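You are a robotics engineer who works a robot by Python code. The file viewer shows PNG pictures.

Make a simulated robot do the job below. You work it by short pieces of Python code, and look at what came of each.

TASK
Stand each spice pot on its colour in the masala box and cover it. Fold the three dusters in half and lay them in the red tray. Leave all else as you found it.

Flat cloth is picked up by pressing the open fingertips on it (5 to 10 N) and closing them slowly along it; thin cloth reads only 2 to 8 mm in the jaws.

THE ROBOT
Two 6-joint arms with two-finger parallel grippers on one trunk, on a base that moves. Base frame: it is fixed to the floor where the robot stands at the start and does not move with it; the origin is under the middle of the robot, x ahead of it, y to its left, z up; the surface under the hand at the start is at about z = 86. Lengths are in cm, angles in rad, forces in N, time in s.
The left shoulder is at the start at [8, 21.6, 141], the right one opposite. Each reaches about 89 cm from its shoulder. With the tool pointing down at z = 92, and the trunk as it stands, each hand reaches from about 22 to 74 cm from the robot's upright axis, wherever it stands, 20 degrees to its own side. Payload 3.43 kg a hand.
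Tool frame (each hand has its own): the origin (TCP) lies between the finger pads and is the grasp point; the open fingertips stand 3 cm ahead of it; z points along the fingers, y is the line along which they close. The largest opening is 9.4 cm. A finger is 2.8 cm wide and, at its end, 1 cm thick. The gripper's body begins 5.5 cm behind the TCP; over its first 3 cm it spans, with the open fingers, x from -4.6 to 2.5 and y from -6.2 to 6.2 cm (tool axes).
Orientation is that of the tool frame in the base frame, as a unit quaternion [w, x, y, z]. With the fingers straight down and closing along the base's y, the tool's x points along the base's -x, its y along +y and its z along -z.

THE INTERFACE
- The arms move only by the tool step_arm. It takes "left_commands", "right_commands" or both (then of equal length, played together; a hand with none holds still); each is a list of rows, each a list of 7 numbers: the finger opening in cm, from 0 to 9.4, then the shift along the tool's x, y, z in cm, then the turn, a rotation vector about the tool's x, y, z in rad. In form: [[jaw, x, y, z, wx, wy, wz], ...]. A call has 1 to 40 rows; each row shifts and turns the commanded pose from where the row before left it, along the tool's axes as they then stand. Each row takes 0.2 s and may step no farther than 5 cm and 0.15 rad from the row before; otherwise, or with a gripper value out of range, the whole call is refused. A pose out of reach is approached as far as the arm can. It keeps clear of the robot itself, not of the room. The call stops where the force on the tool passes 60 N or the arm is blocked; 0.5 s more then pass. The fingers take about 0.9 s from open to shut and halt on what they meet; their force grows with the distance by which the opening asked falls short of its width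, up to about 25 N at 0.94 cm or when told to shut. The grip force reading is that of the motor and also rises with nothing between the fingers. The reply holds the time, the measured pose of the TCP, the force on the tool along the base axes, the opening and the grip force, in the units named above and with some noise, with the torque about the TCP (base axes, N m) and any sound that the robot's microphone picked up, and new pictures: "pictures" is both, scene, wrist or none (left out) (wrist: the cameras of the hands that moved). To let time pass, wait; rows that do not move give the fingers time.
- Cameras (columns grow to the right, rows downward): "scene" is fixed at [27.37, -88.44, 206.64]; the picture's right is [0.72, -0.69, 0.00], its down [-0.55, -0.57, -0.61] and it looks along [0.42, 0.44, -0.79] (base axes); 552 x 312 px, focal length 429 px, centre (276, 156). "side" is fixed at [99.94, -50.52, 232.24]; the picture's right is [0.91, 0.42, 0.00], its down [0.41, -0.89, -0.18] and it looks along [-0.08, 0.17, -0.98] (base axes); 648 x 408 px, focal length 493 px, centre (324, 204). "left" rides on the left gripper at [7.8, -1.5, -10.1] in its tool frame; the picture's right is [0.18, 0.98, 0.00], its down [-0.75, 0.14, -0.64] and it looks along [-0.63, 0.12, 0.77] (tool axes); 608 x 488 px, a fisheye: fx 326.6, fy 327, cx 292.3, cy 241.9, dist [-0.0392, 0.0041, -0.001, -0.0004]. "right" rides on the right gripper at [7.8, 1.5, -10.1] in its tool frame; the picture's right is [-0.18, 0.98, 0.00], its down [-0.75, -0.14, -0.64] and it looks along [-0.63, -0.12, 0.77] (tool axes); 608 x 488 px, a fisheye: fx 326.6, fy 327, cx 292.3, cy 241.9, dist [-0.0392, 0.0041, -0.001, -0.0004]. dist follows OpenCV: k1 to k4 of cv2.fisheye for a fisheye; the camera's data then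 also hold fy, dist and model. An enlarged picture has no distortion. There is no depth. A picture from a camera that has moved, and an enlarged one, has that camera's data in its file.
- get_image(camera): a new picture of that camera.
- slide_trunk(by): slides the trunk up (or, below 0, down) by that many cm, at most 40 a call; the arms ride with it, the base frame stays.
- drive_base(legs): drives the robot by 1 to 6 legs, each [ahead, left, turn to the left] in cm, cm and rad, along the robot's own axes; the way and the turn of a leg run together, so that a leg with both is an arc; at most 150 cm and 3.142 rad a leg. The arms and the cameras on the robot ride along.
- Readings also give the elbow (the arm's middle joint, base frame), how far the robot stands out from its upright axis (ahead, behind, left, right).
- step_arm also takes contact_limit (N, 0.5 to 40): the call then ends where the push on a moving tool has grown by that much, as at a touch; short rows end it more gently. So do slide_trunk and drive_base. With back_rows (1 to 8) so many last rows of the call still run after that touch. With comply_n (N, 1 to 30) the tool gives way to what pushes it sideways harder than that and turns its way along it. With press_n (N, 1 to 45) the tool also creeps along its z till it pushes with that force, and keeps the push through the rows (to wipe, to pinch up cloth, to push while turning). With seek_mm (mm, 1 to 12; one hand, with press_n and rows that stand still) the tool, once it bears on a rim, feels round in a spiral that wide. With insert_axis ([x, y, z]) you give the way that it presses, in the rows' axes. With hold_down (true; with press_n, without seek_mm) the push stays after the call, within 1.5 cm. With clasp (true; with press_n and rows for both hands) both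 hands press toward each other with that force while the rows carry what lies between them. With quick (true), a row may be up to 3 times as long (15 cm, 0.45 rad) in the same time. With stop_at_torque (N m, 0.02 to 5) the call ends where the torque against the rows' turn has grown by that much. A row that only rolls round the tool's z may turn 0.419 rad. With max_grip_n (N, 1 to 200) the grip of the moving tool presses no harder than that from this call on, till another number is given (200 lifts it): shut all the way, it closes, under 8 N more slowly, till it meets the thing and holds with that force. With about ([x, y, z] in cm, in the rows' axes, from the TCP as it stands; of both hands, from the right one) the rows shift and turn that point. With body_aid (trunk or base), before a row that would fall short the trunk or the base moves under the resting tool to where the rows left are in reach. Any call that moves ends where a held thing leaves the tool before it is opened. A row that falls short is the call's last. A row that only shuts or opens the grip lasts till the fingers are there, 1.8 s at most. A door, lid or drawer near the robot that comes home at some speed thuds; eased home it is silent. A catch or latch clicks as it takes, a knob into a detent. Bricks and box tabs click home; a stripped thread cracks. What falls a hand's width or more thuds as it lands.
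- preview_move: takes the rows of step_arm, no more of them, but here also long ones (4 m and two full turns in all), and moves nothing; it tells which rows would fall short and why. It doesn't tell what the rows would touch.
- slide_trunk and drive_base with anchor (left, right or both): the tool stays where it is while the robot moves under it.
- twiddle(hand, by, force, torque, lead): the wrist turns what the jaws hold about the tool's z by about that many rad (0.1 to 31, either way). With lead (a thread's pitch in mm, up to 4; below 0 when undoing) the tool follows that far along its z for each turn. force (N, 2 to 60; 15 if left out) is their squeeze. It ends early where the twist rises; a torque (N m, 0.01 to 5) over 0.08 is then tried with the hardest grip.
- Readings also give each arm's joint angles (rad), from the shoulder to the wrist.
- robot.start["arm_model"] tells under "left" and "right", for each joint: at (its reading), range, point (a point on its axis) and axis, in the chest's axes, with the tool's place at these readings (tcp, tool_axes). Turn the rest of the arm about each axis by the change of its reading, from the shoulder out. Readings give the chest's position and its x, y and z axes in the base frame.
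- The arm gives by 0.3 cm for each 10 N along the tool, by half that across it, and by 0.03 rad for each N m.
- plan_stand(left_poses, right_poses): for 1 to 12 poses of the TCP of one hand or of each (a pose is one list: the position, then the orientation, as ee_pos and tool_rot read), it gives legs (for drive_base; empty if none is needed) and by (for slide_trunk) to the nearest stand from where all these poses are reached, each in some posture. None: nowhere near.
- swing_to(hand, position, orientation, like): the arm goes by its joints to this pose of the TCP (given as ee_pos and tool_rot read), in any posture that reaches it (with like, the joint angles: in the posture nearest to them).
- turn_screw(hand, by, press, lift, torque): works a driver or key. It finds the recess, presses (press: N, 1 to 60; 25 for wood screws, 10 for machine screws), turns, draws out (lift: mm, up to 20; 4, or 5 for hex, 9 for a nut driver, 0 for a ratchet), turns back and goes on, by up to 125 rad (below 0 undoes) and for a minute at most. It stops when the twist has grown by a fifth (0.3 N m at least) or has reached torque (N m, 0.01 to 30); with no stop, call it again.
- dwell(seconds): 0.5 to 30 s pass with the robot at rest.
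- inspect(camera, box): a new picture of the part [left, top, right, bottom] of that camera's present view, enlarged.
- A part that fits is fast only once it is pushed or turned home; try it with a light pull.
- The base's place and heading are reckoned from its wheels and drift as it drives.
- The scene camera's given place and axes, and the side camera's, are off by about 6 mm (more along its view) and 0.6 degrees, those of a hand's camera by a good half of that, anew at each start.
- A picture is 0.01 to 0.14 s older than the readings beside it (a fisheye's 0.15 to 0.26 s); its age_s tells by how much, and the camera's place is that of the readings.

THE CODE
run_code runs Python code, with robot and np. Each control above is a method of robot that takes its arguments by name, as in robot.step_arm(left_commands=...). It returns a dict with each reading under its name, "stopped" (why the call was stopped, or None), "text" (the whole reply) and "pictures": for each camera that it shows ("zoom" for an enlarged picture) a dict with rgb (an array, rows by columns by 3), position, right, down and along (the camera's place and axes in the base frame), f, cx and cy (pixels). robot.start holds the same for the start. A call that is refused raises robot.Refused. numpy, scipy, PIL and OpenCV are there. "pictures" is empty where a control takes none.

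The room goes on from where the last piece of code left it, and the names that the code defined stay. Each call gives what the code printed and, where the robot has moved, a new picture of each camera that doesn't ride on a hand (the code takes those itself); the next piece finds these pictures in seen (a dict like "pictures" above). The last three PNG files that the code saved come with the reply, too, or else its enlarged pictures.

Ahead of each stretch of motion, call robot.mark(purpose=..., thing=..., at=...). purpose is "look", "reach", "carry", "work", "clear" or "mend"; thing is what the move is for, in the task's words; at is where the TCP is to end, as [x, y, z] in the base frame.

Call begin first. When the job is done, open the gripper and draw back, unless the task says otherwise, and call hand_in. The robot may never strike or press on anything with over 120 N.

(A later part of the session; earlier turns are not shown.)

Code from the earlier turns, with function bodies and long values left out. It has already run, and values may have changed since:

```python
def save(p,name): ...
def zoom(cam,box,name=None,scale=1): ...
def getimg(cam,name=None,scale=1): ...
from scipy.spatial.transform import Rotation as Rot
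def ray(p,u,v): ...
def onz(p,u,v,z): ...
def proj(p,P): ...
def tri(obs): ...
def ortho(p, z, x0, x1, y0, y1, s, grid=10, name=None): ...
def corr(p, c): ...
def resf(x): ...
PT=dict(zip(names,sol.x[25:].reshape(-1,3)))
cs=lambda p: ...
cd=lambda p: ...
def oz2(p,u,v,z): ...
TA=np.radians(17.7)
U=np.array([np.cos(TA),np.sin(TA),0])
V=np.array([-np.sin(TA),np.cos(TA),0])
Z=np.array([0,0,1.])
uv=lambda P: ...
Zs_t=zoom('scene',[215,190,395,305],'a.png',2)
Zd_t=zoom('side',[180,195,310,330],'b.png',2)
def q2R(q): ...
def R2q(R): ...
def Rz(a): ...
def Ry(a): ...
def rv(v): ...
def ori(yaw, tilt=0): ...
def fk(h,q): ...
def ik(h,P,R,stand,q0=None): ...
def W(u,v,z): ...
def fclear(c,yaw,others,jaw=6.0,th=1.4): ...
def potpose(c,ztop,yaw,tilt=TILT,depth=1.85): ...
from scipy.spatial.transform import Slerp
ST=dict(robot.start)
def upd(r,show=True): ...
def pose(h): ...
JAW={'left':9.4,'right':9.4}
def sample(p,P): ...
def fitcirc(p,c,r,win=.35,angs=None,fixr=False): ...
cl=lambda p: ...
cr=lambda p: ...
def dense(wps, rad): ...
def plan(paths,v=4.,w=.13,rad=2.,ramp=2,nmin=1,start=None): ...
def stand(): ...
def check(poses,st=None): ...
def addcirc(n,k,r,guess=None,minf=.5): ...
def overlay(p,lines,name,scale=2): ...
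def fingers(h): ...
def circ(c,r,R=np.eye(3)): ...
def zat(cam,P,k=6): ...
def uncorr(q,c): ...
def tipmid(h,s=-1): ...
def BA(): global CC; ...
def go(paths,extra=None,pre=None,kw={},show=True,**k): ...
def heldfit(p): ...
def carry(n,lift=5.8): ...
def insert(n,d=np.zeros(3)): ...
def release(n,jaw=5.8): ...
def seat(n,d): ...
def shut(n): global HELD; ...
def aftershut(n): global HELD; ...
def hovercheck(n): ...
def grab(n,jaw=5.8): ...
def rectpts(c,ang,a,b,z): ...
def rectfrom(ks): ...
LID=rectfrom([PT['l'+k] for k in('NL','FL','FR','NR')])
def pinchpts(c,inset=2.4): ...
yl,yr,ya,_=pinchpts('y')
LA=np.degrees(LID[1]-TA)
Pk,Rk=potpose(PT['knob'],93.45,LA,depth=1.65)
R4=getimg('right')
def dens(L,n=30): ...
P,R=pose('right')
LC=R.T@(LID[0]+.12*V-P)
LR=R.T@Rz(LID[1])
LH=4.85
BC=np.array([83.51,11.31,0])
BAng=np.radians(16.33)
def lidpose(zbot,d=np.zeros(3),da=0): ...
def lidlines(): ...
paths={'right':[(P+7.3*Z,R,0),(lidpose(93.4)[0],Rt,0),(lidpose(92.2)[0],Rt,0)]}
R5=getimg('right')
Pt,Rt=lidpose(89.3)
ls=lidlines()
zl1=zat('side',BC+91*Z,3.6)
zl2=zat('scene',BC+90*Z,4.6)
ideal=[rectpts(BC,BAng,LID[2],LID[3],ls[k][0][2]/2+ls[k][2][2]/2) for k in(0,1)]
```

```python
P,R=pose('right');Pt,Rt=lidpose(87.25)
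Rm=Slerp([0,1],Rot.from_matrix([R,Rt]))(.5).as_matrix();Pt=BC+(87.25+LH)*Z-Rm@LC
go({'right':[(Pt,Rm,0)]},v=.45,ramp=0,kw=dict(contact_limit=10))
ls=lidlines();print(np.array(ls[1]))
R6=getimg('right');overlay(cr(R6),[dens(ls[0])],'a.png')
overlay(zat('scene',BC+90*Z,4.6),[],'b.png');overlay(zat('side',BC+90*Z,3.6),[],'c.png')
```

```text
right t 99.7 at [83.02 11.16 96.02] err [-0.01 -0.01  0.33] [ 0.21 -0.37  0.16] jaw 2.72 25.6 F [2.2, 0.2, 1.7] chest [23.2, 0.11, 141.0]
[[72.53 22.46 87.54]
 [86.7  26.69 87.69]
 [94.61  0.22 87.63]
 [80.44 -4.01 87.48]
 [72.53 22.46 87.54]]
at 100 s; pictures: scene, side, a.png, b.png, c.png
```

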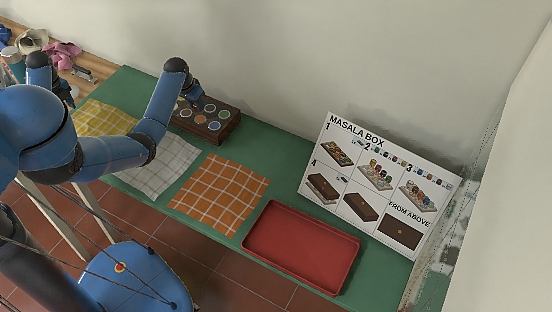

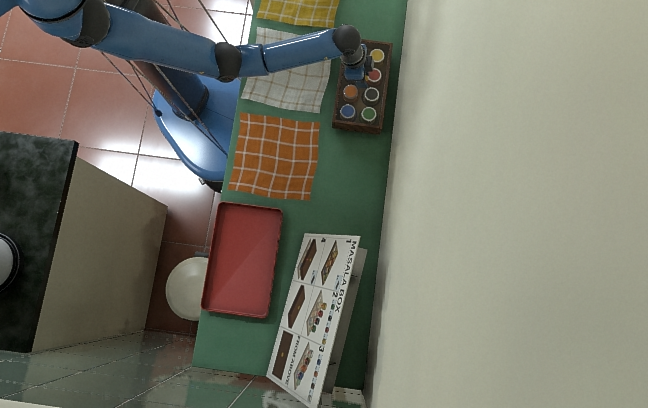

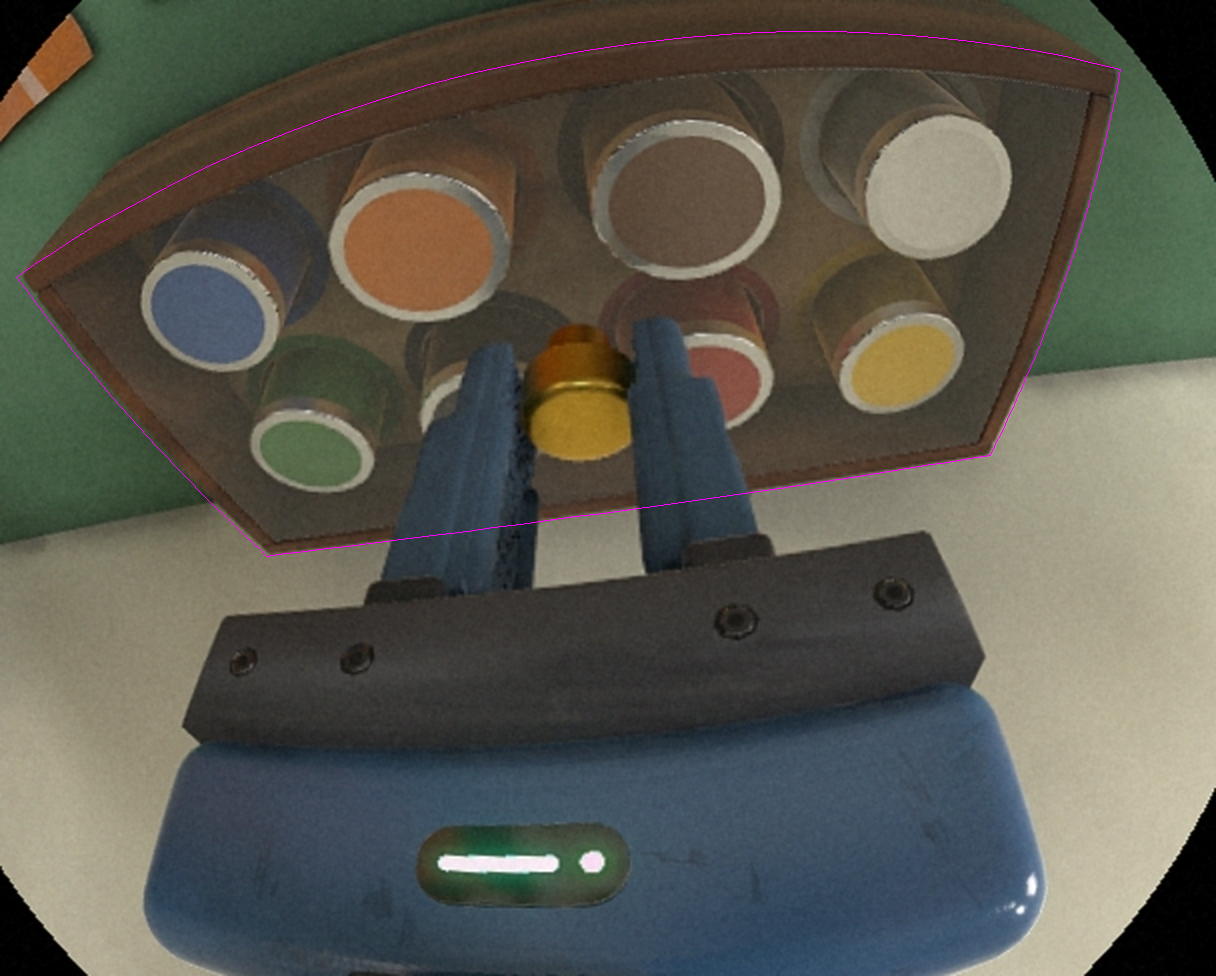

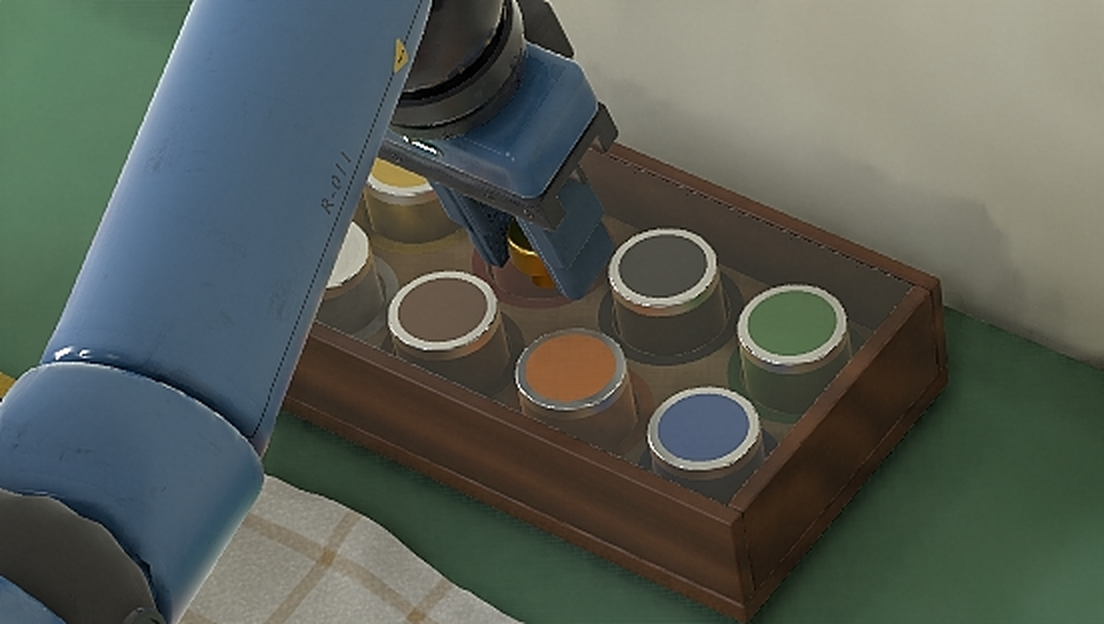

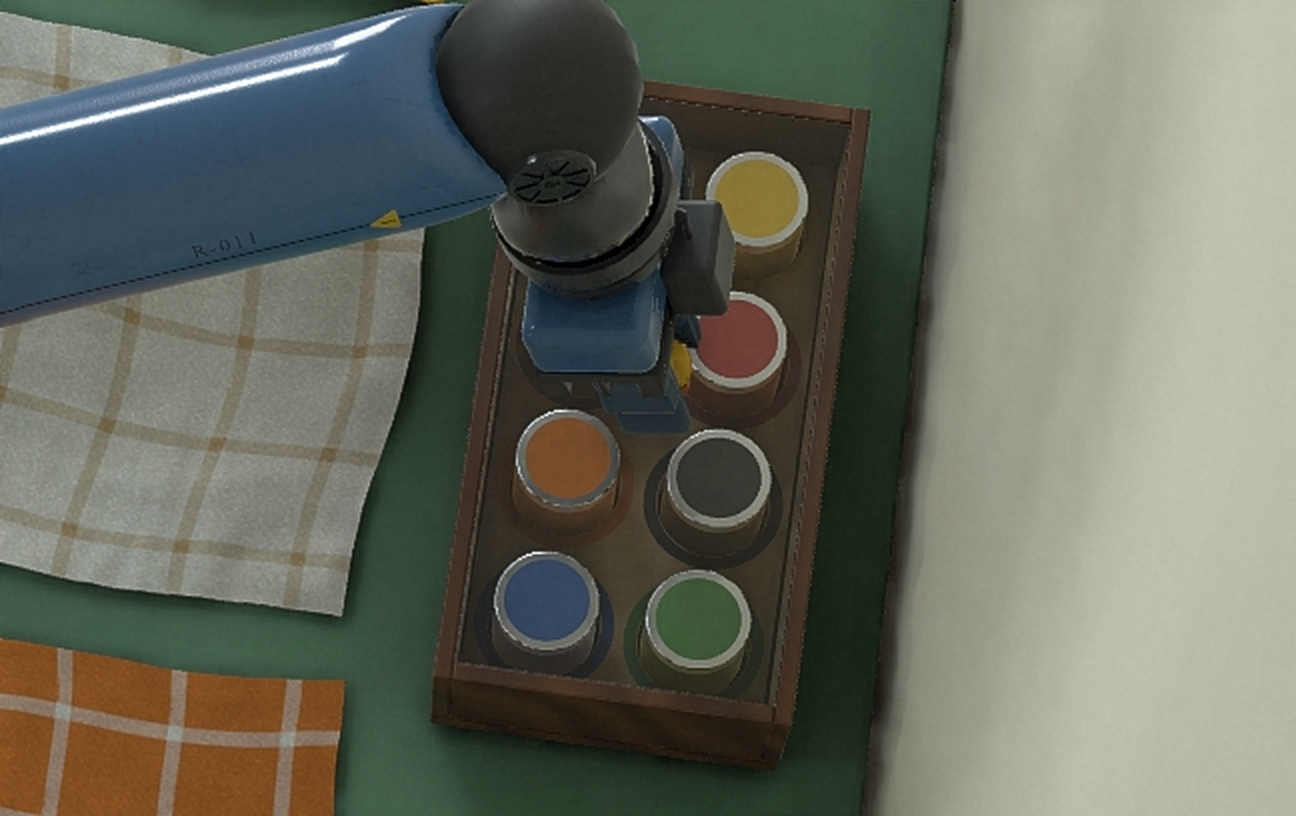

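```python
P,R=pose('right'); robot.mark(purpose='clear',thing='masala box cover',at=(P+2.6*Z).tolist())
go({'right':[(P+2.6*Z,R,5.)]},pre=[5.],v=1.5,ramp=0)
for n,a,b in [('tFL',(367,44),(881,84)),('tFR',(864,274),(784,748)),('tNR',(722,579),(376,694)),('tNL',(200,303),(487,36))]:
    X,res=tri([(cs(Zs_t),a[0]/2,a[1]/2),(cd(Zd_t),b[0]/2,b[1]/2)]);PT[n]=X;print(n,X[2],uv(X))
print('pedal',uv(oz2(cd(Zd_t),350,343,2)),uv(oz2(cd(Zd_t),430,352,2)),'cab',uv(oz2(cd(Zd_t),182,68,0)))
def pair(u,v,z,tilt=0,half=10.,yaw=0):
    # fingertips of both hands on a line; fingers lean ahead (away from the robot) by tilt
    out={};a=TA+np.radians(yaw);l=np.array([-np.sin(a),np.cos(a),0])
    for h,s in(('left',1),('right',-1)):
        R=rv(-l*np.radians(tilt))@ori(yaw-90*s); out[h]=(W(u,v,z)+s*half*l-3*R[:,2],R)
    return out
TS=[pair(59.1,-10.6,86.3,0,10,-3.5),pair(59.1,-10.6,91,0,10,-3.5),pair(60,-12,100.5,28),pair(58.9,-39.1,86.3),pair(58.9,-39.1,91),pair(60,-40,100.5,28),pair(62,-71.5,100.5,28),pair(51.5,-71.5,88,40),pair(48,-71.5,94,35)]
half=[(-33,-6),(-27,-14),(-17,-21),(-6,-26),(4,-29),(14,-30),(22,-22),(25,-12)]
poly=np.array(half+[(x,-y) for x,y in half[::-1]]+half[:1],float); poly=np.concatenate([np.linspace(a,b,8) for a,b in zip(poly[:-1],poly[1:])])
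def baseclear(u,v,hd):
    Q=poly@Rz(np.radians(hd))[:2,:2].T+[u,v]
    return np.hypot(np.maximum(Q[:,0],0),np.maximum(Q[:,1]+47,0)).min(), np.hypot(Q[:,0]-30,Q[:,1]+65).min()
for u,v,hd,zc in [(22,-20,-30,141),(22,-20,-35,141),(22,-23,-30,141),(20,-20,-30,141),(18,-18,-35,141),(24,-25,-17.7,141),(22,-22,-25,141),(20,-20,-30,145),(22,-22,-30,146)]:
    b=W(u,v,0); st=(b[0],b[1],TA+np.radians(hd),zc); print(u,v,hd,zc,np.round(baseclear(u,v,hd),1))
    for h,q0 in(('left',[0,0,0,2,0,-1.9,-1.3]),('right',[-.5,.3,0,1.6,0,-1.7,-1.3])):
        out=[ik(h,*t[h],st,q0) for t in TS]
        print('  ',h,'elb',np.array([o[0][3] for o in out]),'err',round(max(o[1] for o in out),2),'marg',np.array([o[2] for o in out]))
```

```text
right t 102.3 at [82.99 11.21 98.24] err [-0.03  0.05 -0.38] [-0.52  0.4  -0.07] jaw 5.02 0.1 F [-1.0, -0.3, -1.8] chest [23.27, 0.14, 140.99]
tFL 88.21753065724215 [ 64.13 -55.55]
tFR 88.48734059161953 [ 63.95 -87.37]
tNR 88.41995649195484 [ 44.45 -87.26]
tNL 88.8430781268643 [ 44.72 -55.68]
pedal [ 16.83 -66.79] [ 23.08 -66.71] cab [ -0.62 -46.85]
22 -20 -30 141 [ 7.9 14.4]
   left elb [2.21 2.34 2.71 1.98 2.1  2.36 1.18 0.72 1.03] err 0.01 marg [ 0.21  0.05 -0.15  0.16  0.01  0.01  0.26  0.53  0.31]
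   right elb [1.46 1.59 2.04 1.65 1.76 2.21 1.51 1.47 1.7 ] err 0.02 marg [0.25 0.11 0.24 0.2  0.06 0.26 0.33 0.27 0.37]
22 -20 -35 141 [ 7.4 14.6]
   left elb [2.22 2.36 2.72 2.03 2.15 2.41 1.29 0.85 1.12] err 0.02 marg [ 0.22  0.06 -0.15  0.16  0.01  0.    0.21  0.47  0.26]
   right elb [1.4  1.52 1.99 1.57 1.69 2.15 1.44 1.43 1.66] err 0.02 marg [0.27 0.13 0.26 0.22 0.07 0.27 0.37 0.29 0.4 ]
22 -23 -30 141 [ 5.9 11.5]
   left elb [2.19 2.32 2.69 2.04 2.16 2.43 1.35 0.96 1.21] err 0.01 marg [ 0.2   0.04 -0.13  0.16  0.01  0.03  0.2   0.45  0.24]
   right elb [1.4  1.52 1.98 1.66 1.78 2.23 1.61 1.57 1.8 ] err 0.02 marg [0.27 0.13 0.24 0.19 0.05 0.26 0.31 0.31 0.37]
20 -20 -30 141 [ 6.5 14.9]
   left elb [2.17 2.3  2.69 1.94 2.06 2.34 1.16 0.73 1.04] err 0.01 marg [ 0.19  0.04 -0.12  0.16  0.01  0.04  0.29  0.55  0.33]
   right elb [1.39 1.51 1.98 1.57 1.69 2.15 1.45 1.44 1.67] err 0.02 marg [0.27 0.13 0.26 0.22 0.07 0.27 0.36 0.3  0.4 ]
18 -18 -35 141 [ 5.5 17.6]
   left elb [2.16 2.28 2.67 1.92 2.04 2.32 1.12 0.69 1.01] err 0.0 marg [ 0.19  0.03 -0.11  0.16  0.01  0.04  0.31  0.57  0.34]
   right elb [1.27 1.4  1.9  1.4  1.52 2.01 1.22 1.26 1.52] err 0.02 marg [0.31 0.17 0.3  0.27 0.13 0.3  0.47 0.31 0.42]
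24 -25 -17.7 141 [6.3 7.4]
   left elb [2.17 2.3  2.68 1.98 2.1  2.38 1.25 0.86 1.13] err 0.02 marg [ 0.19  0.04 -0.12  0.16  0.01  0.04  0.25  0.5   0.29]
   right elb [1.57 1.69 2.1  1.89 2.   2.42 1.86 1.73 1.95] err 0.01 marg [0.21 0.07 0.17 0.16 0.01 0.14 0.2  0.21 0.27]
22 -22 -25 141 [ 6.8 12.1]
   left elb [2.18 2.31 2.69 1.97 2.09 2.36 1.2  0.77 1.07] err 0.01 marg [ 0.2   0.04 -0.13  0.16  0.01  0.03  0.27  0.53  0.31]
   right elb [1.49 1.61 2.05 1.72 1.84 2.28 1.64 1.58 1.8 ] err 0.01 marg [0.24 0.1  0.22 0.18 0.04 0.26 0.28 0.27 0.35]
20 -20 -30 145 [ 6.5 14.9]
   left elb [2.05 2.19 2.57 1.83 1.96 2.26 1.06 0.26 0.89] err 0.02 marg [ 0.32  0.17 -0.01  0.28  0.13  0.16  0.39  0.23  0.44]
   right elb [1.26 1.41 1.91 1.45 1.59 2.07 1.37 1.3  1.57] err 0.02 marg [0.4  0.25 0.38 0.34 0.19 0.4  0.47 0.22 0.34]
22 -22 -30 146 [ 6.5 12.5]
   left elb [2.05 2.19 2.56 1.87 2.01 2.3  1.18 0.56 0.98] err 0.02 marg [0.37 0.22 0.01 0.32 0.17 0.19 0.34 0.52 0.4 ]
   right elb [1.26 1.41 1.9  1.51 1.65 2.12 1.48 1.37 1.64] err 0.01 marg [0.42 0.27 0.39 0.35 0.2  0.43 0.44 0.2  0.32]
at 102 s; pictures: scene, side
```

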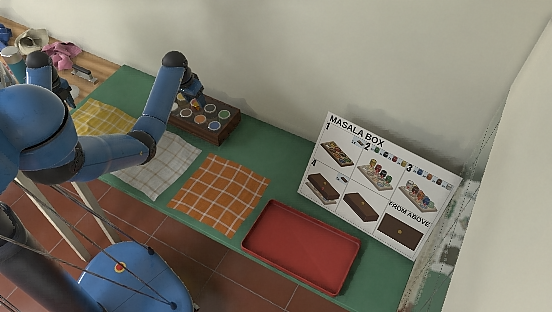

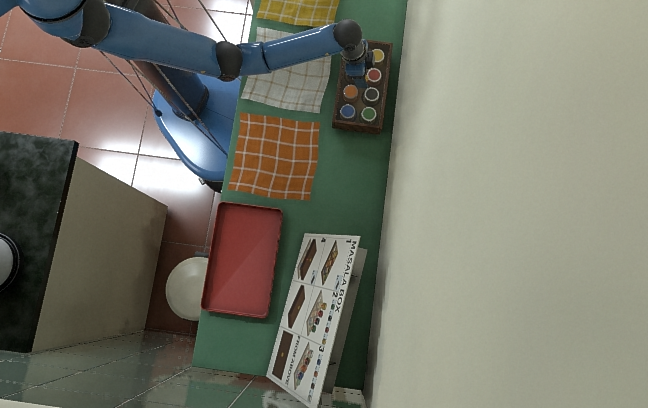

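```python
yc=uv((yl+yr)/2); T=pair(yc[0],yc[1],86.9,0,10.05,ya)
Pl,Rl=pose('left');Pr,Rr=pose('right')
mid=Slerp([0,1],Rot.from_matrix([Rr,T['right'][1]]))(.55).as_matrix()
paths={'left':[(Pl*.6+T['left'][0]*.4,T['left'][1],5.),(T['left'][0]+1.6*Z,T['left'][1],5.),T['left']+(5.,)],
       'right':[(np.r_[(Pr*.45+T['right'][0]*.55)[:2],96.8],mid,5.),(T['right'][0]+1.6*Z,T['right'][1],5.),T['right']+(5.,)]}
rows,poses=plan(paths,rad=[6,1]);check(poses)
pv=robot.preview_move(left_commands=rows['left'],right_commands=rows['right'])['text'];print(pv)
assert pv.startswith('every')
robot.mark(purpose='reach',thing='yellow duster',at=T['right'][0].tolist())
go(paths,rad=[6,1])
getimg('left','a.png',2);getimg('right','b.png',2);overlay(zat('scene',W(59,18,88),3),[],'c.png')
```

```text
left 15 rows; err 0.00 margin 0.010 (after first 0.012) elbow 2.05..2.15 elbow z 105 [ 0.93 -0.18  0.    2.05 -0.   -1.87 -2.2 ]
right 15 rows; err 0.01 margin 0.246 (after first 0.246) elbow 1.19..1.40 elbow z 110 [-1.11  0.48  0.    1.2   0.   -1.68 -0.76]
right hand would fall short: row 12, 13, 14, 15 (row 12: the arm would meet the robot's body; short by 2.4 cm and 0.105 rad; no clear posture reaches the last pose from here; it does with the base -7.1 cm ahead and 7.1 to the left; it does with the tool turned by [0.244, 0.471, 0.0] rad about the base axes; with body_aid the robot looks for a place from which the rows are in reach)
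Traceback (most recent call last):
  File "code36", line 9, in <module>
    assert pv.startswith('every')
           ~~~~~~~~~~~~~^^^^^^^^^
AssertionError
at 102 s; pictures: scene, side
```

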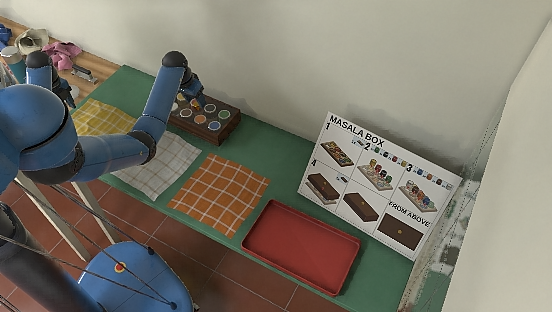

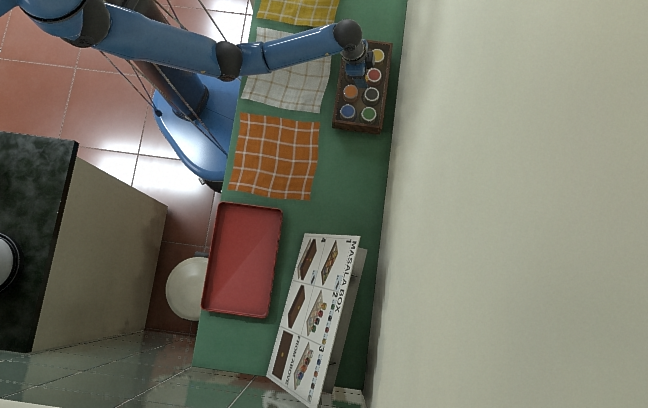

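```python
def prev1(h,P,R):
    P0,R0_=pose(h); row=[JAW[h]]+list(map(float,R0_.T@(P-P0)))+list(map(float,Rot.from_matrix(R0_.T@R).as_rotvec()))
    return robot.preview_move(**{h+'_commands':[row]})['text']
st=stand();sh=np.array([st[0]+7.96,st[1]-21.57,0])
for rad_ in (35,45,52,58):
    for a in (.8,.9,1.,1.1,1.2,1.3):
        P=sh+[rad_*np.cos(a),rad_*np.sin(a),89.9];R=ori(90)
        q=ik('right',P,R,st,[-a,.4,0,1.3,0,-1.7,-.8])[0];t=prev1('right',P,R)
        print(rad_,a,q[:2],t[:150])
        if not t.startswith('every'): break
def ps(Ts,h): return [list(map(float,np.r_[t[h][0],R2q(t[h][1])])) for t in Ts]
TY=[pair(yc[0],yc[1],86.3),pair(yc[0],yc[1],95,20)]
print(robot.plan_stand(left_poses=ps(TY,'left'),right_poses=ps(TY,'right'))['text'])
print(robot.plan_stand(left_poses=ps(TS[6:],'left'),right_poses=ps(TS[6:],'right'))['text'])
TT=[TS[i] for i in(0,3,5,6,7,8)]
print(robot.plan_stand(left_poses=ps(TT,'left'),right_poses=ps(TT,'right'))['text'])
```

```text
35 0.8 [-0.8  -0.01] every row is in reach
35 0.9 [-0.9  -0.01] every row is in reach
35 1.0 [-1.   -0.01] every row is in reach
35 1.1 [-1.1  -0.01] right hand would fall short: row 1 (row 1: the arm would meet the robot's body; short by 4.5 cm and 0.192 rad; no clear posture reaches the last pose 
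45 0.8 [-0.8   0.27] every row is in reach
45 0.9 [-0.9   0.27] every row is in reach
45 1.0 [-1.    0.27] every row is in reach
45 1.1 [-1.1   0.27] right hand would fall short: row 1 (row 1: the arm would meet the robot's body; short by 5.0 cm and 0.244 rad; no clear posture reaches the last pose 
52 0.8 [-0.8   0.48] every row is in reach
52 0.9 [-0.9   0.48] every row is in reach
52 1.0 [-1.    0.48] every row is in reach
52 1.1 [-1.1   0.48] right hand would fall short: row 1 (row 1: the arm would meet the robot's body; short by 5.5 cm and 0.262 rad; no clear posture reaches the last pose 
58 0.8 [-0.8   0.71] every row is in reach
58 0.9 [-0.9   0.71] every row is in reach
58 1.0 [-1.    0.71] every row is in reach
58 1.1 [-1.1   0.71] right hand would fall short: row 1 (row 1: the arm would meet the robot's body; short by 6.2 cm and 0.297 rad; no clear posture reaches the last pose 
legs: [[0.0, 0.0, 0.524]]
by: 0.0
legs: None
by: None
legs: None
by: None
at 102 s; pictures: scene, side
```

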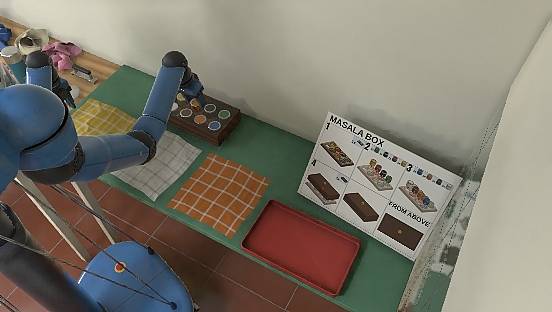

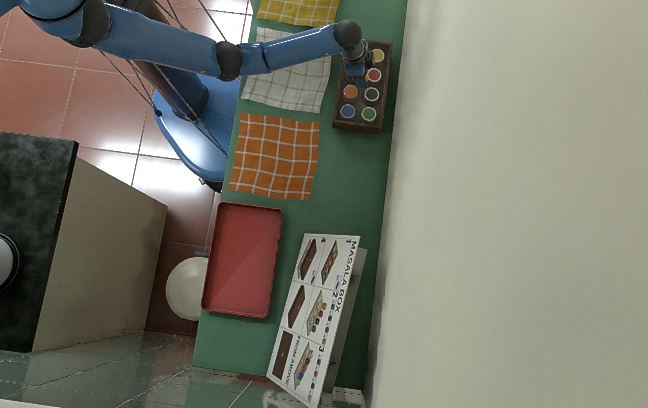

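```python
print(ST['stands out'])
half[0]=(-37,-8)
poly=np.array(half+[(x,-y) for x,y in half[::-1]]+half[:1],float); poly=np.concatenate([np.linspace(a,b,8) for a,b in zip(poly[:-1],poly[1:])])
def mkst(u,v,hd,zc): b=W(u,v,0); return (b[0],b[1],TA+np.radians(hd),zc)
def report(Ts,st):
    for h,q0 in(('left',[0,0,0,2,0,-1.9,-1.3]),('right',[-.5,.3,0,1.6,0,-1.7,-1.3])):
        out=[ik(h,*t[h],st,q0) for t in Ts]
        print('  ',h,'q0',np.array([o[0][0] for o in out]),'elb',np.array([o[0][3] for o in out]),'err',round(max(o[1] for o in out),2),'marg',np.array([o[2] for o in out]))
def prev_at(Ts,st):
    s0=stand();B=Rz(s0[2]-st[2]);rows={}
    for h in('left','right'):
        P0,R0_=pose(h);rows[h+'_commands']=[]
        for t in Ts:
            P=B@(t[h][0]-[st[0],st[1],st[3]])+[s0[0],s0[1],s0[3]];R=B@t[h][1]
            rows[h+'_commands'].append([1.]+list(map(float,R0_.T@(P-P0)))+list(map(float,Rot.from_matrix(R0_.T@R).as_rotvec())));P0,R0_=P,R
    return robot.preview_move(**rows)['text']
for c in [(24,-19,-45,146),(23,-20,-45,146),(23,-19,-50,146),(21,-17,-48,145)]:
    print(c,np.round(baseclear(*c[:3]),1));report(TS[3:],mkst(*c));print(prev_at(TS[3:],mkst(*c))[:600])
s=stand()
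print('grey');report(TS[:2],s);report(TS[2:3],s[:3]+(146,));print(prev_at(TS[:3],s[:3]+(146,))[:600])
TY=[pair(yc[0],yc[1],86.3),pair(yc[0],yc[1],92,0),pair(yc[0],yc[1]-2,100.5,26)]
for c in [(22,-7,10,146),(21,-10,15,146),(20,-6,5,146),(22,-15,25,146)]:
    print(c,np.round(baseclear(*c[:3]),1));report(TY,mkst(*c))
```

```text
[63.0, 38.0, 54.0, 31.0]
(24, -19, -45, 146) [ 7.9 16.1]
   left q0 [-0.17 -0.17 -0.59 -0.67 -0.95 -0.98] elb [1.98 2.13 2.38 1.34 0.72 1.06] err 0.0 marg [0.34 0.19 0.13 0.25 0.54 0.31]
   right q0 [-0.58 -0.58 -0.5   0.06  0.3   0.33] elb [1.33 1.48 1.98 1.18 1.11 1.41] err 0.01 marg [0.4  0.25 0.44 0.56 0.17 0.31]
left hand would fall short: row 1, 2, 3, 4, 5, 6 (row 1: the arm would meet the robot's body; short by 24.6 cm and 0.401 rad; no clear posture reaches the last pose from here; it does with the base 0.0 cm ahead and -30.0 to the left; with body_aid the robot looks for a place from which the rows are in reach)
(23, -20, -45, 146) [ 6.5 15.6]
   left q0 [-0.11 -0.11 -0.53 -0.65 -0.93 -0.97] elb [1.99 2.13 2.39 1.38 0.82 1.13] err 0.0 marg [0.34 0.19 0.16 0.24 0.51 0.3 ]
   right q0 [-0.61 -0.61 -0.53  0.04  0.27  0.31] elb [1.3  1.45 1.95 1.18 1.13 1.43] err 0.01 marg [0.41 0.26 0.44 0.56 0.2  0.34]
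left hand would fall short: row 1, 2, 3, 4, 5, 6 (row 1: the arm would meet the robot's body; short by 23.3 cm and 0.401 rad; no clear posture reaches the last pose from here; it does with the base 0.0 cm ahead and -30.0 to the left; with body_aid the robot looks for a place from which the rows are in reach)
(23, -19, -50, 146) [ 6.3 17.6]
   left q0 [-0.02 -0.02 -0.47 -0.57 -0.86 -0.9 ] elb [2.01 2.15 2.41 1.42 0.88 1.17] err 0.01 marg [0.35 0.2  0.15 0.22 0.49 0.28]
   right q0 [-0.66 -0.66 -0.59 -0.05  0.17  0.2 ] elb [1.2  1.35 1.88 1.02 0.99 1.32] err 0.01 marg [0.44 0.29 0.45 0.6  0.18 0.33]
left hand would fall short: row 1, 2, 3, 4, 5, 6 (row 1: the arm would meet the robot's body; short by 21.3 cm and 0.489 rad; no clear posture reaches the last pose from here; it does with the base 0.0 cm ahead and -30.0 to the left; with body_aid the robot looks for a place from which the rows are in reach)
(21, -17, -48, 145) [ 6.3 19.9]
   left q0 [-0.06 -0.06 -0.43 -0.57 -0.85 -0.88] elb [1.97 2.1  2.37 1.3  0.74 1.07] err 0.0 marg [0.3  0.15 0.13 0.27 0.55 0.32]
   right q0 [-0.6  -0.6  -0.52 -0.01  0.2   0.23] elb [1.15 1.31 1.84 0.89 0.9  1.25] err 0.01 marg [0.44 0.29 0.44 0.58 0.18 0.34]
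left hand would fall short: row 1 (row 1: the arm would meet the robot's body; short by 19.5 cm and 0.384 rad; no clear posture reaches the last pose from here; it does with the base 21.2 cm ahead and -21.2 to the left; it does with the tool turned by [0.07, -0.471, -0.209] rad about the base axes; with body_aid the robot looks for a place from which the rows are in reach)
grey
   left q0 [-0.16 -0.16] elb [2.09 2.21] err 0.0 marg [0.17 0.01]
   right q0 [-0.57 -0.57] elb [1.81 1.93] err 0.0 marg [0.17 0.02]
   left q0 [-0.5] elb [2.43] err 0.0 marg [0.13]
   right q0 [-0.61] elb [2.24] err 0.0 marg [0.33]
left hand would fall short: row 1, 2, 3 (row 1: the arm would meet the robot's body; short by 24.4 cm and 0.035 rad; another posture of the arm reaches the last pose; with body_aid the robot looks for a place from which the rows are in reach)
(22, -7, 10, 146) [18.6 30.2]
   left q0 [0.18 0.18 0.24] elb [1.7  1.86 2.29] err 0.01 marg [0.32 0.14 0.27]
   right q0 [-0.76 -0.76 -0.95] elb [1.43 1.6  1.98] err 0.01 marg [0.37 0.19 0.18]
(21, -10, 15, 146) [15.  28.1]
   left q0 [0.13 0.13 0.2 ] elb [1.57 1.74 2.19] err 0.02 marg [0.34 0.16 0.35]
   right q0 [-0.71 -0.71 -0.91] elb [1.38 1.55 1.94] err 0.01 marg [0.38 0.21 0.18]
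(20, -6, 5, 146) [19.2 30.4]
   left q0 [0.25 0.25 0.31] elb [1.7  1.86 2.3 ] err 0.01 marg [0.32 0.14 0.27]
   right q0 [-0.78 -0.78 -0.95] elb [1.33 1.51 1.93] err 0.01 marg [0.4  0.22 0.22]
(22, -15, 25, 146) [ 8.2 24. ]
   left q0 [0.03 0.03 0.12] elb [1.39 1.56 2.05] err 0.01 marg [0.38 0.2  0.34]
   right q0 [-0.64 -0.64 -0.85] elb [1.38 1.55 1.91] err 0.01 marg [0.38 0.2  0.14]
at 102 s; pictures: scene, side
```

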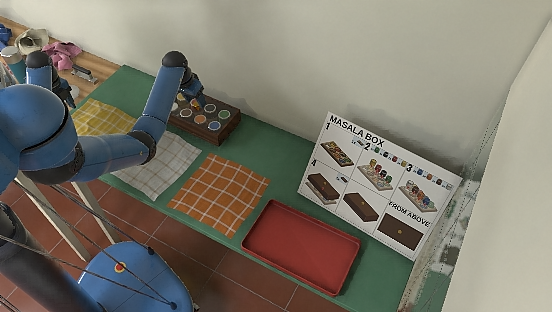

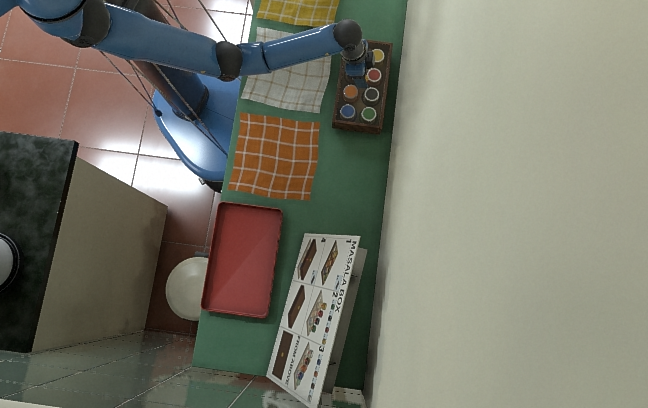

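```python
STB=mkst(23,-19,-48,146); MI=np.diag([1.,-1,1])
def prev_one(t,h,st):
    s0=stand();P=Rz(-st[2])@(t[h][0]-[st[0],st[1],st[3]]);R=Rz(-st[2])@t[h][1]
    if h=='left': P=MI@P;R=MI@R@MI
    return prev1('right',Rz(s0[2])@P+[s0[0],s0[1],s0[3]],Rz(s0[2])@R)[:200]
for t in TS[3:]:
    print([prev_one(t,h,STB) for h in('left','right')])
gl,gr,ga,_=pinchpts('g');gc=uv((gl+gr)/2); T=pair(gc[0],gc[1],86.9,0,10.05,ga)
Pl,Rl=pose('left');Pr,Rr=pose('right')
mid=Slerp([0,1],Rot.from_matrix([Rr,T['right'][1]]))(.55).as_matrix()
paths={'left':[(Pl*.6+T['left'][0]*.4,T['left'][1],5.),(T['left'][0]+1.6*Z,T['left'][1],5.),T['left']+(5.,)],
       'right':[(np.r_[(Pr*.45+T['right'][0]*.55)[:2],97.],mid,5.),(T['right'][0]+1.6*Z,T['right'][1],5.),T['right']+(5.,)]}
rows,poses=plan(paths,rad=[5,1]);check(poses)
def armgap(poses,st=None):
    q={h:ST[h+'_joint angles'] for h in poses};g=[]
    for k in range(len(poses['left'])):
        S={}
        for h in poses:
            P,R=poses[h][k];q[h],e,m,pt=ik(h,P,R,st or stand(),q[h]);S[h]=dens([pt[1],pt[2],pt[4],P],12)
        g.append(np.linalg.norm(S['left'][:,None]-S['right'][None],axis=-1).min())
    return np.round(g,0)
print(armgap(poses))
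print(robot.preview_move(left_commands=rows['left'],right_commands=rows['right'])['text'])
```

```text
['every row is in reach', 'every row is in reach']
['every row is in reach', 'every row is in reach']
['every row is in reach', 'every row is in reach']
['every row is in reach', 'every row is in reach']
['every row is in reach', 'every row is in reach']
['every row is in reach', 'every row is in reach']
left 15 rows; err 0.01 margin 0.010 (after first 0.013) elbow 2.11..2.23 elbow z 105 [-0.16 -0.25  0.    2.11 -0.   -1.86 -1.16]
right 15 rows; err 0.02 margin 0.097 (after first 0.097) elbow 1.19..1.86 elbow z 105 [-0.56  0.03  0.    1.83  0.   -1.86 -1.25]
[36. 35. 35. 35. 36. 36. 36. 36. 36. 33. 30. 27. 24. 22. 20. 20.]
left hand would fall short: row 6, 7, 8, 9, 10, 11, 12, 13, 14, 15 (row 6: the arm would meet the robot's body; short by 1.1 cm and 0.0 rad; another posture of the arm reaches the last pose; with body_aid the robot looks for a place from which the rows are in reach)
at 102 s; pictures: scene, side
```

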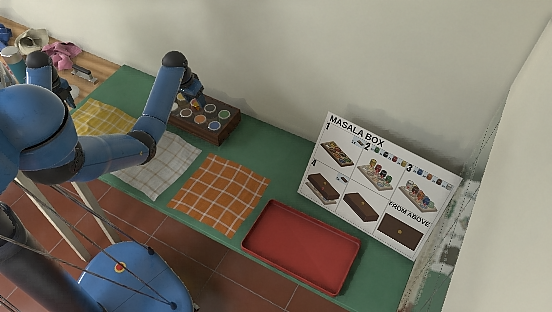

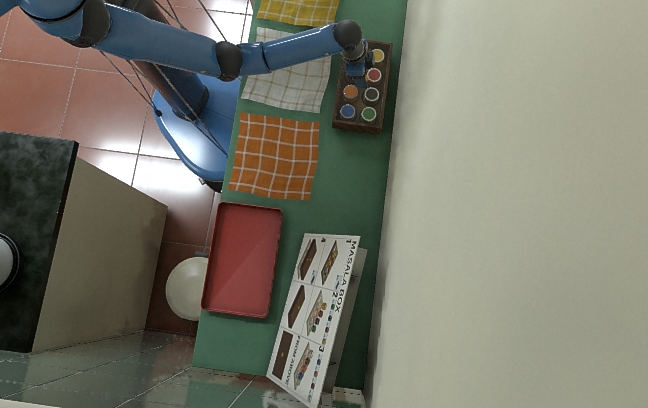

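```python
st=stand();q=ST['left_joint angles']
for k,(P,R) in enumerate(poses['left']):
    q,e,m,pt=ik('left',P,R,st,q)
    if k>=4: print(k,uv(P),P[2].round(1),q,pt[2]-[st[0],st[1],0],prev1('left',P,R)[28:150])
print('mirror')
for k in(6,9,12,15): print(k,prev_one({'left':poses['left'][k]},'left',st))
print('other yaw',prev1('left',poses['left'][9][0],ori(-40))[:200])
print('further',prev1('left',poses['left'][9][0]+5*U,ori(-90))[:200])
```

```text
4 [59.55 23.02] 93.3 [ 0.78 -0.23  0.    2.2  -0.   -1.97 -2.07] [  4.59  18.29 104.88] 
5 [59.56 21.37] 93.0 [ 0.72 -0.25  0.    2.21 -0.   -1.96 -2.02] [  3.81  17.97 104.99] 
6 [59.57 19.72] 92.8 [ 0.66 -0.27  0.    2.22 -0.   -1.95 -1.97] [  3.05  17.81 105.1 ] row 1 (row 1: the arm would meet the robot's body; short by 1.3 cm and 0.0 rad; no clear posture reaches the last pose fro
7 [59.58 18.06] 92.6 [ 0.59 -0.29  0.    2.22 -0.   -1.94 -1.91] [  2.34  17.8  105.21] row 1 (row 1: the arm would meet the robot's body; short by 2.8 cm and 0.017 rad; another posture of the arm reaches the l
8 [59.59 16.3 ] 92.4 [ 0.52 -0.3   0.    2.23 -0.   -1.93 -1.85] [  1.66  17.96 105.3 ] row 1 (row 1: the arm would meet the robot's body; short by 4.4 cm and 0.017 rad; another posture of the arm reaches the l
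9 [59.61 13.28] 92.2 [ 0.4  -0.32  0.    2.23 -0.   -1.92 -1.72] [  0.77  18.57 105.41] row 1 (row 1: the arm would meet the robot's body; short by 7.6 cm and 0.035 rad; another posture of the arm reaches the l
10 [59.63 10.25] 92.0 [ 0.27 -0.32  0.    2.23 -0.   -1.91 -1.59] [  0.35  19.5  105.43] row 1 (row 1: the arm would meet the robot's body; short by 10.2 cm and 0.017 rad; another posture of the arm reaches the 
11 [59.65  7.23] 91.9 [ 0.14 -0.31  0.    2.22 -0.   -1.91 -1.46] [  0.46  20.52 105.37] 
12 [59.67  4.2 ] 91.7 [ 0.01 -0.29  0.    2.2  -0.   -1.91 -1.34] [  1.09  21.46 105.22] row 1 (row 1: the arm would meet the robot's body; short by 15.7 cm and 0.035 rad; another posture of the arm reaches the 
13 [59.69  1.17] 91.6 [-0.1  -0.26  0.    2.17 -0.   -1.91 -1.23] [  2.18  22.13 105.04] 
14 [59.7  -0.52] 91.1 [-0.16 -0.24  0.    2.14 -0.   -1.9  -1.17] [  2.86  22.37 104.94] row 1 (row 1: the arm would meet the robot's body; short by 20.6 cm and 0.035 rad; another posture of the arm reaches the 
15 [59.7  -0.61] 89.9 [-0.16 -0.25  0.    2.11 -0.   -1.86 -1.16] [  2.66  22.42 104.97] row 1 (row 1: the arm would meet the robot's body; short by 22.0 cm and 0.035 rad; another posture of the arm reaches the 
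mirror
6 right hand would fall short: row 1 (row 1: the arm would meet the robot's body; short by 0.9 cm and 0.017 rad; no clear posture reaches the last pose from here; it does with the base 0.0 cm ahead and 
9 every row is in reach
12 every row is in reach
15 every row is in reach
other yaw left hand would fall short: row 1 (row 1: the arm would meet the robot's body; short by 7.1 cm and 0.419 rad; another posture of the arm reaches the last pose; with body_aid the robot looks for a plac
further every row is in reach
at 102 s; pictures: scene, side
```

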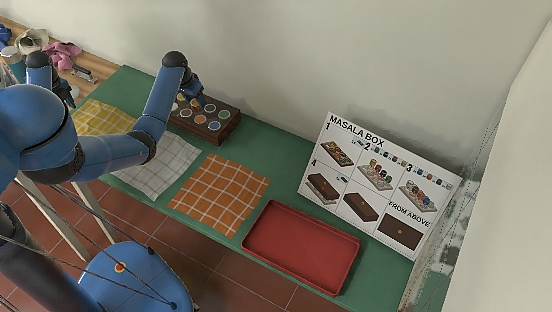

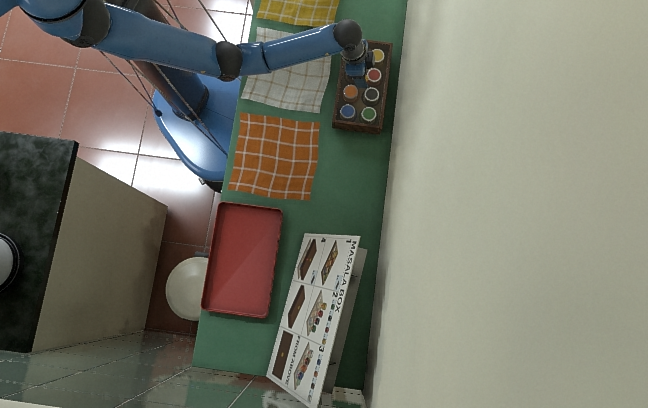

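```python
paths['left'][0]=(Pl*.55+T['left'][0]*.45+5*U,T['left'][1],5.)
rows,poses=plan(paths,rad=[6,1]);check(poses);print(armgap(poses))
pv=robot.preview_move(left_commands=rows['left'],right_commands=rows['right'])['text'];print(pv)
```

```text
left 15 rows; err 0.01 margin 0.010 (after first 0.013) elbow 2.11..2.16 elbow z 105 [-0.16 -0.25  0.    2.11 -0.   -1.86 -1.16]
right 15 rows; err 0.02 margin 0.097 (after first 0.097) elbow 1.19..1.86 elbow z 105 [-0.56  0.03  0.    1.83  0.   -1.86 -1.25]
[36. 36. 36. 36. 36. 36. 37. 35. 33. 31. 28. 26. 24. 21. 20. 20.]
every row is in reach
at 102 s; pictures: scene, side
```

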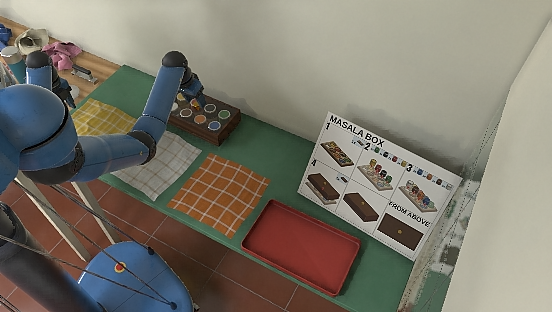

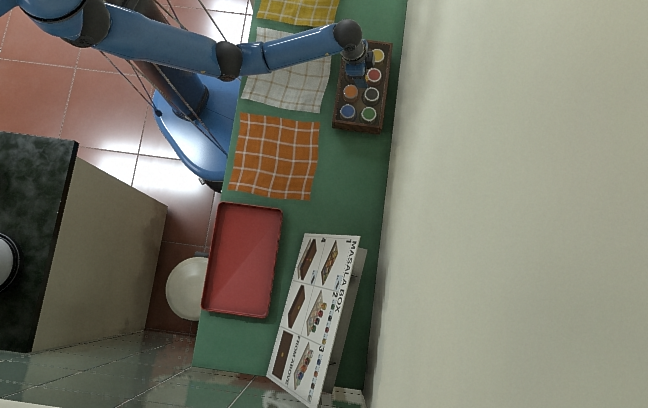

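```python
robot.mark(purpose='reach',thing='grey duster',at=T['right'][0].tolist())
go(paths,rad=[6,1])
getimg('left','a.png',2);getimg('right','b.png',2);overlay(zat('side',W(66,-11,88),2.6),[],'c.png')
```

```text
left t 105.6 at [57.11 17.59 89.9 ] err [0.06 0.02 0.  ] [0.   0.   0.06] jaw 5.11 0.0 F [1.3, 0.2, 0.3] chest [23.29, 0.16, 140.99]
right t 105.6 at [61.95 -1.85 89.82] err [-0.02  0.07 -0.08] [ 0.16  0.02 -0.19] jaw 5.02 0.2 F [0.3, 0.2, 0.2] chest [23.29, 0.16, 140.99]
at 106 s; pictures: scene, side, a.png, b.png, c.png
```

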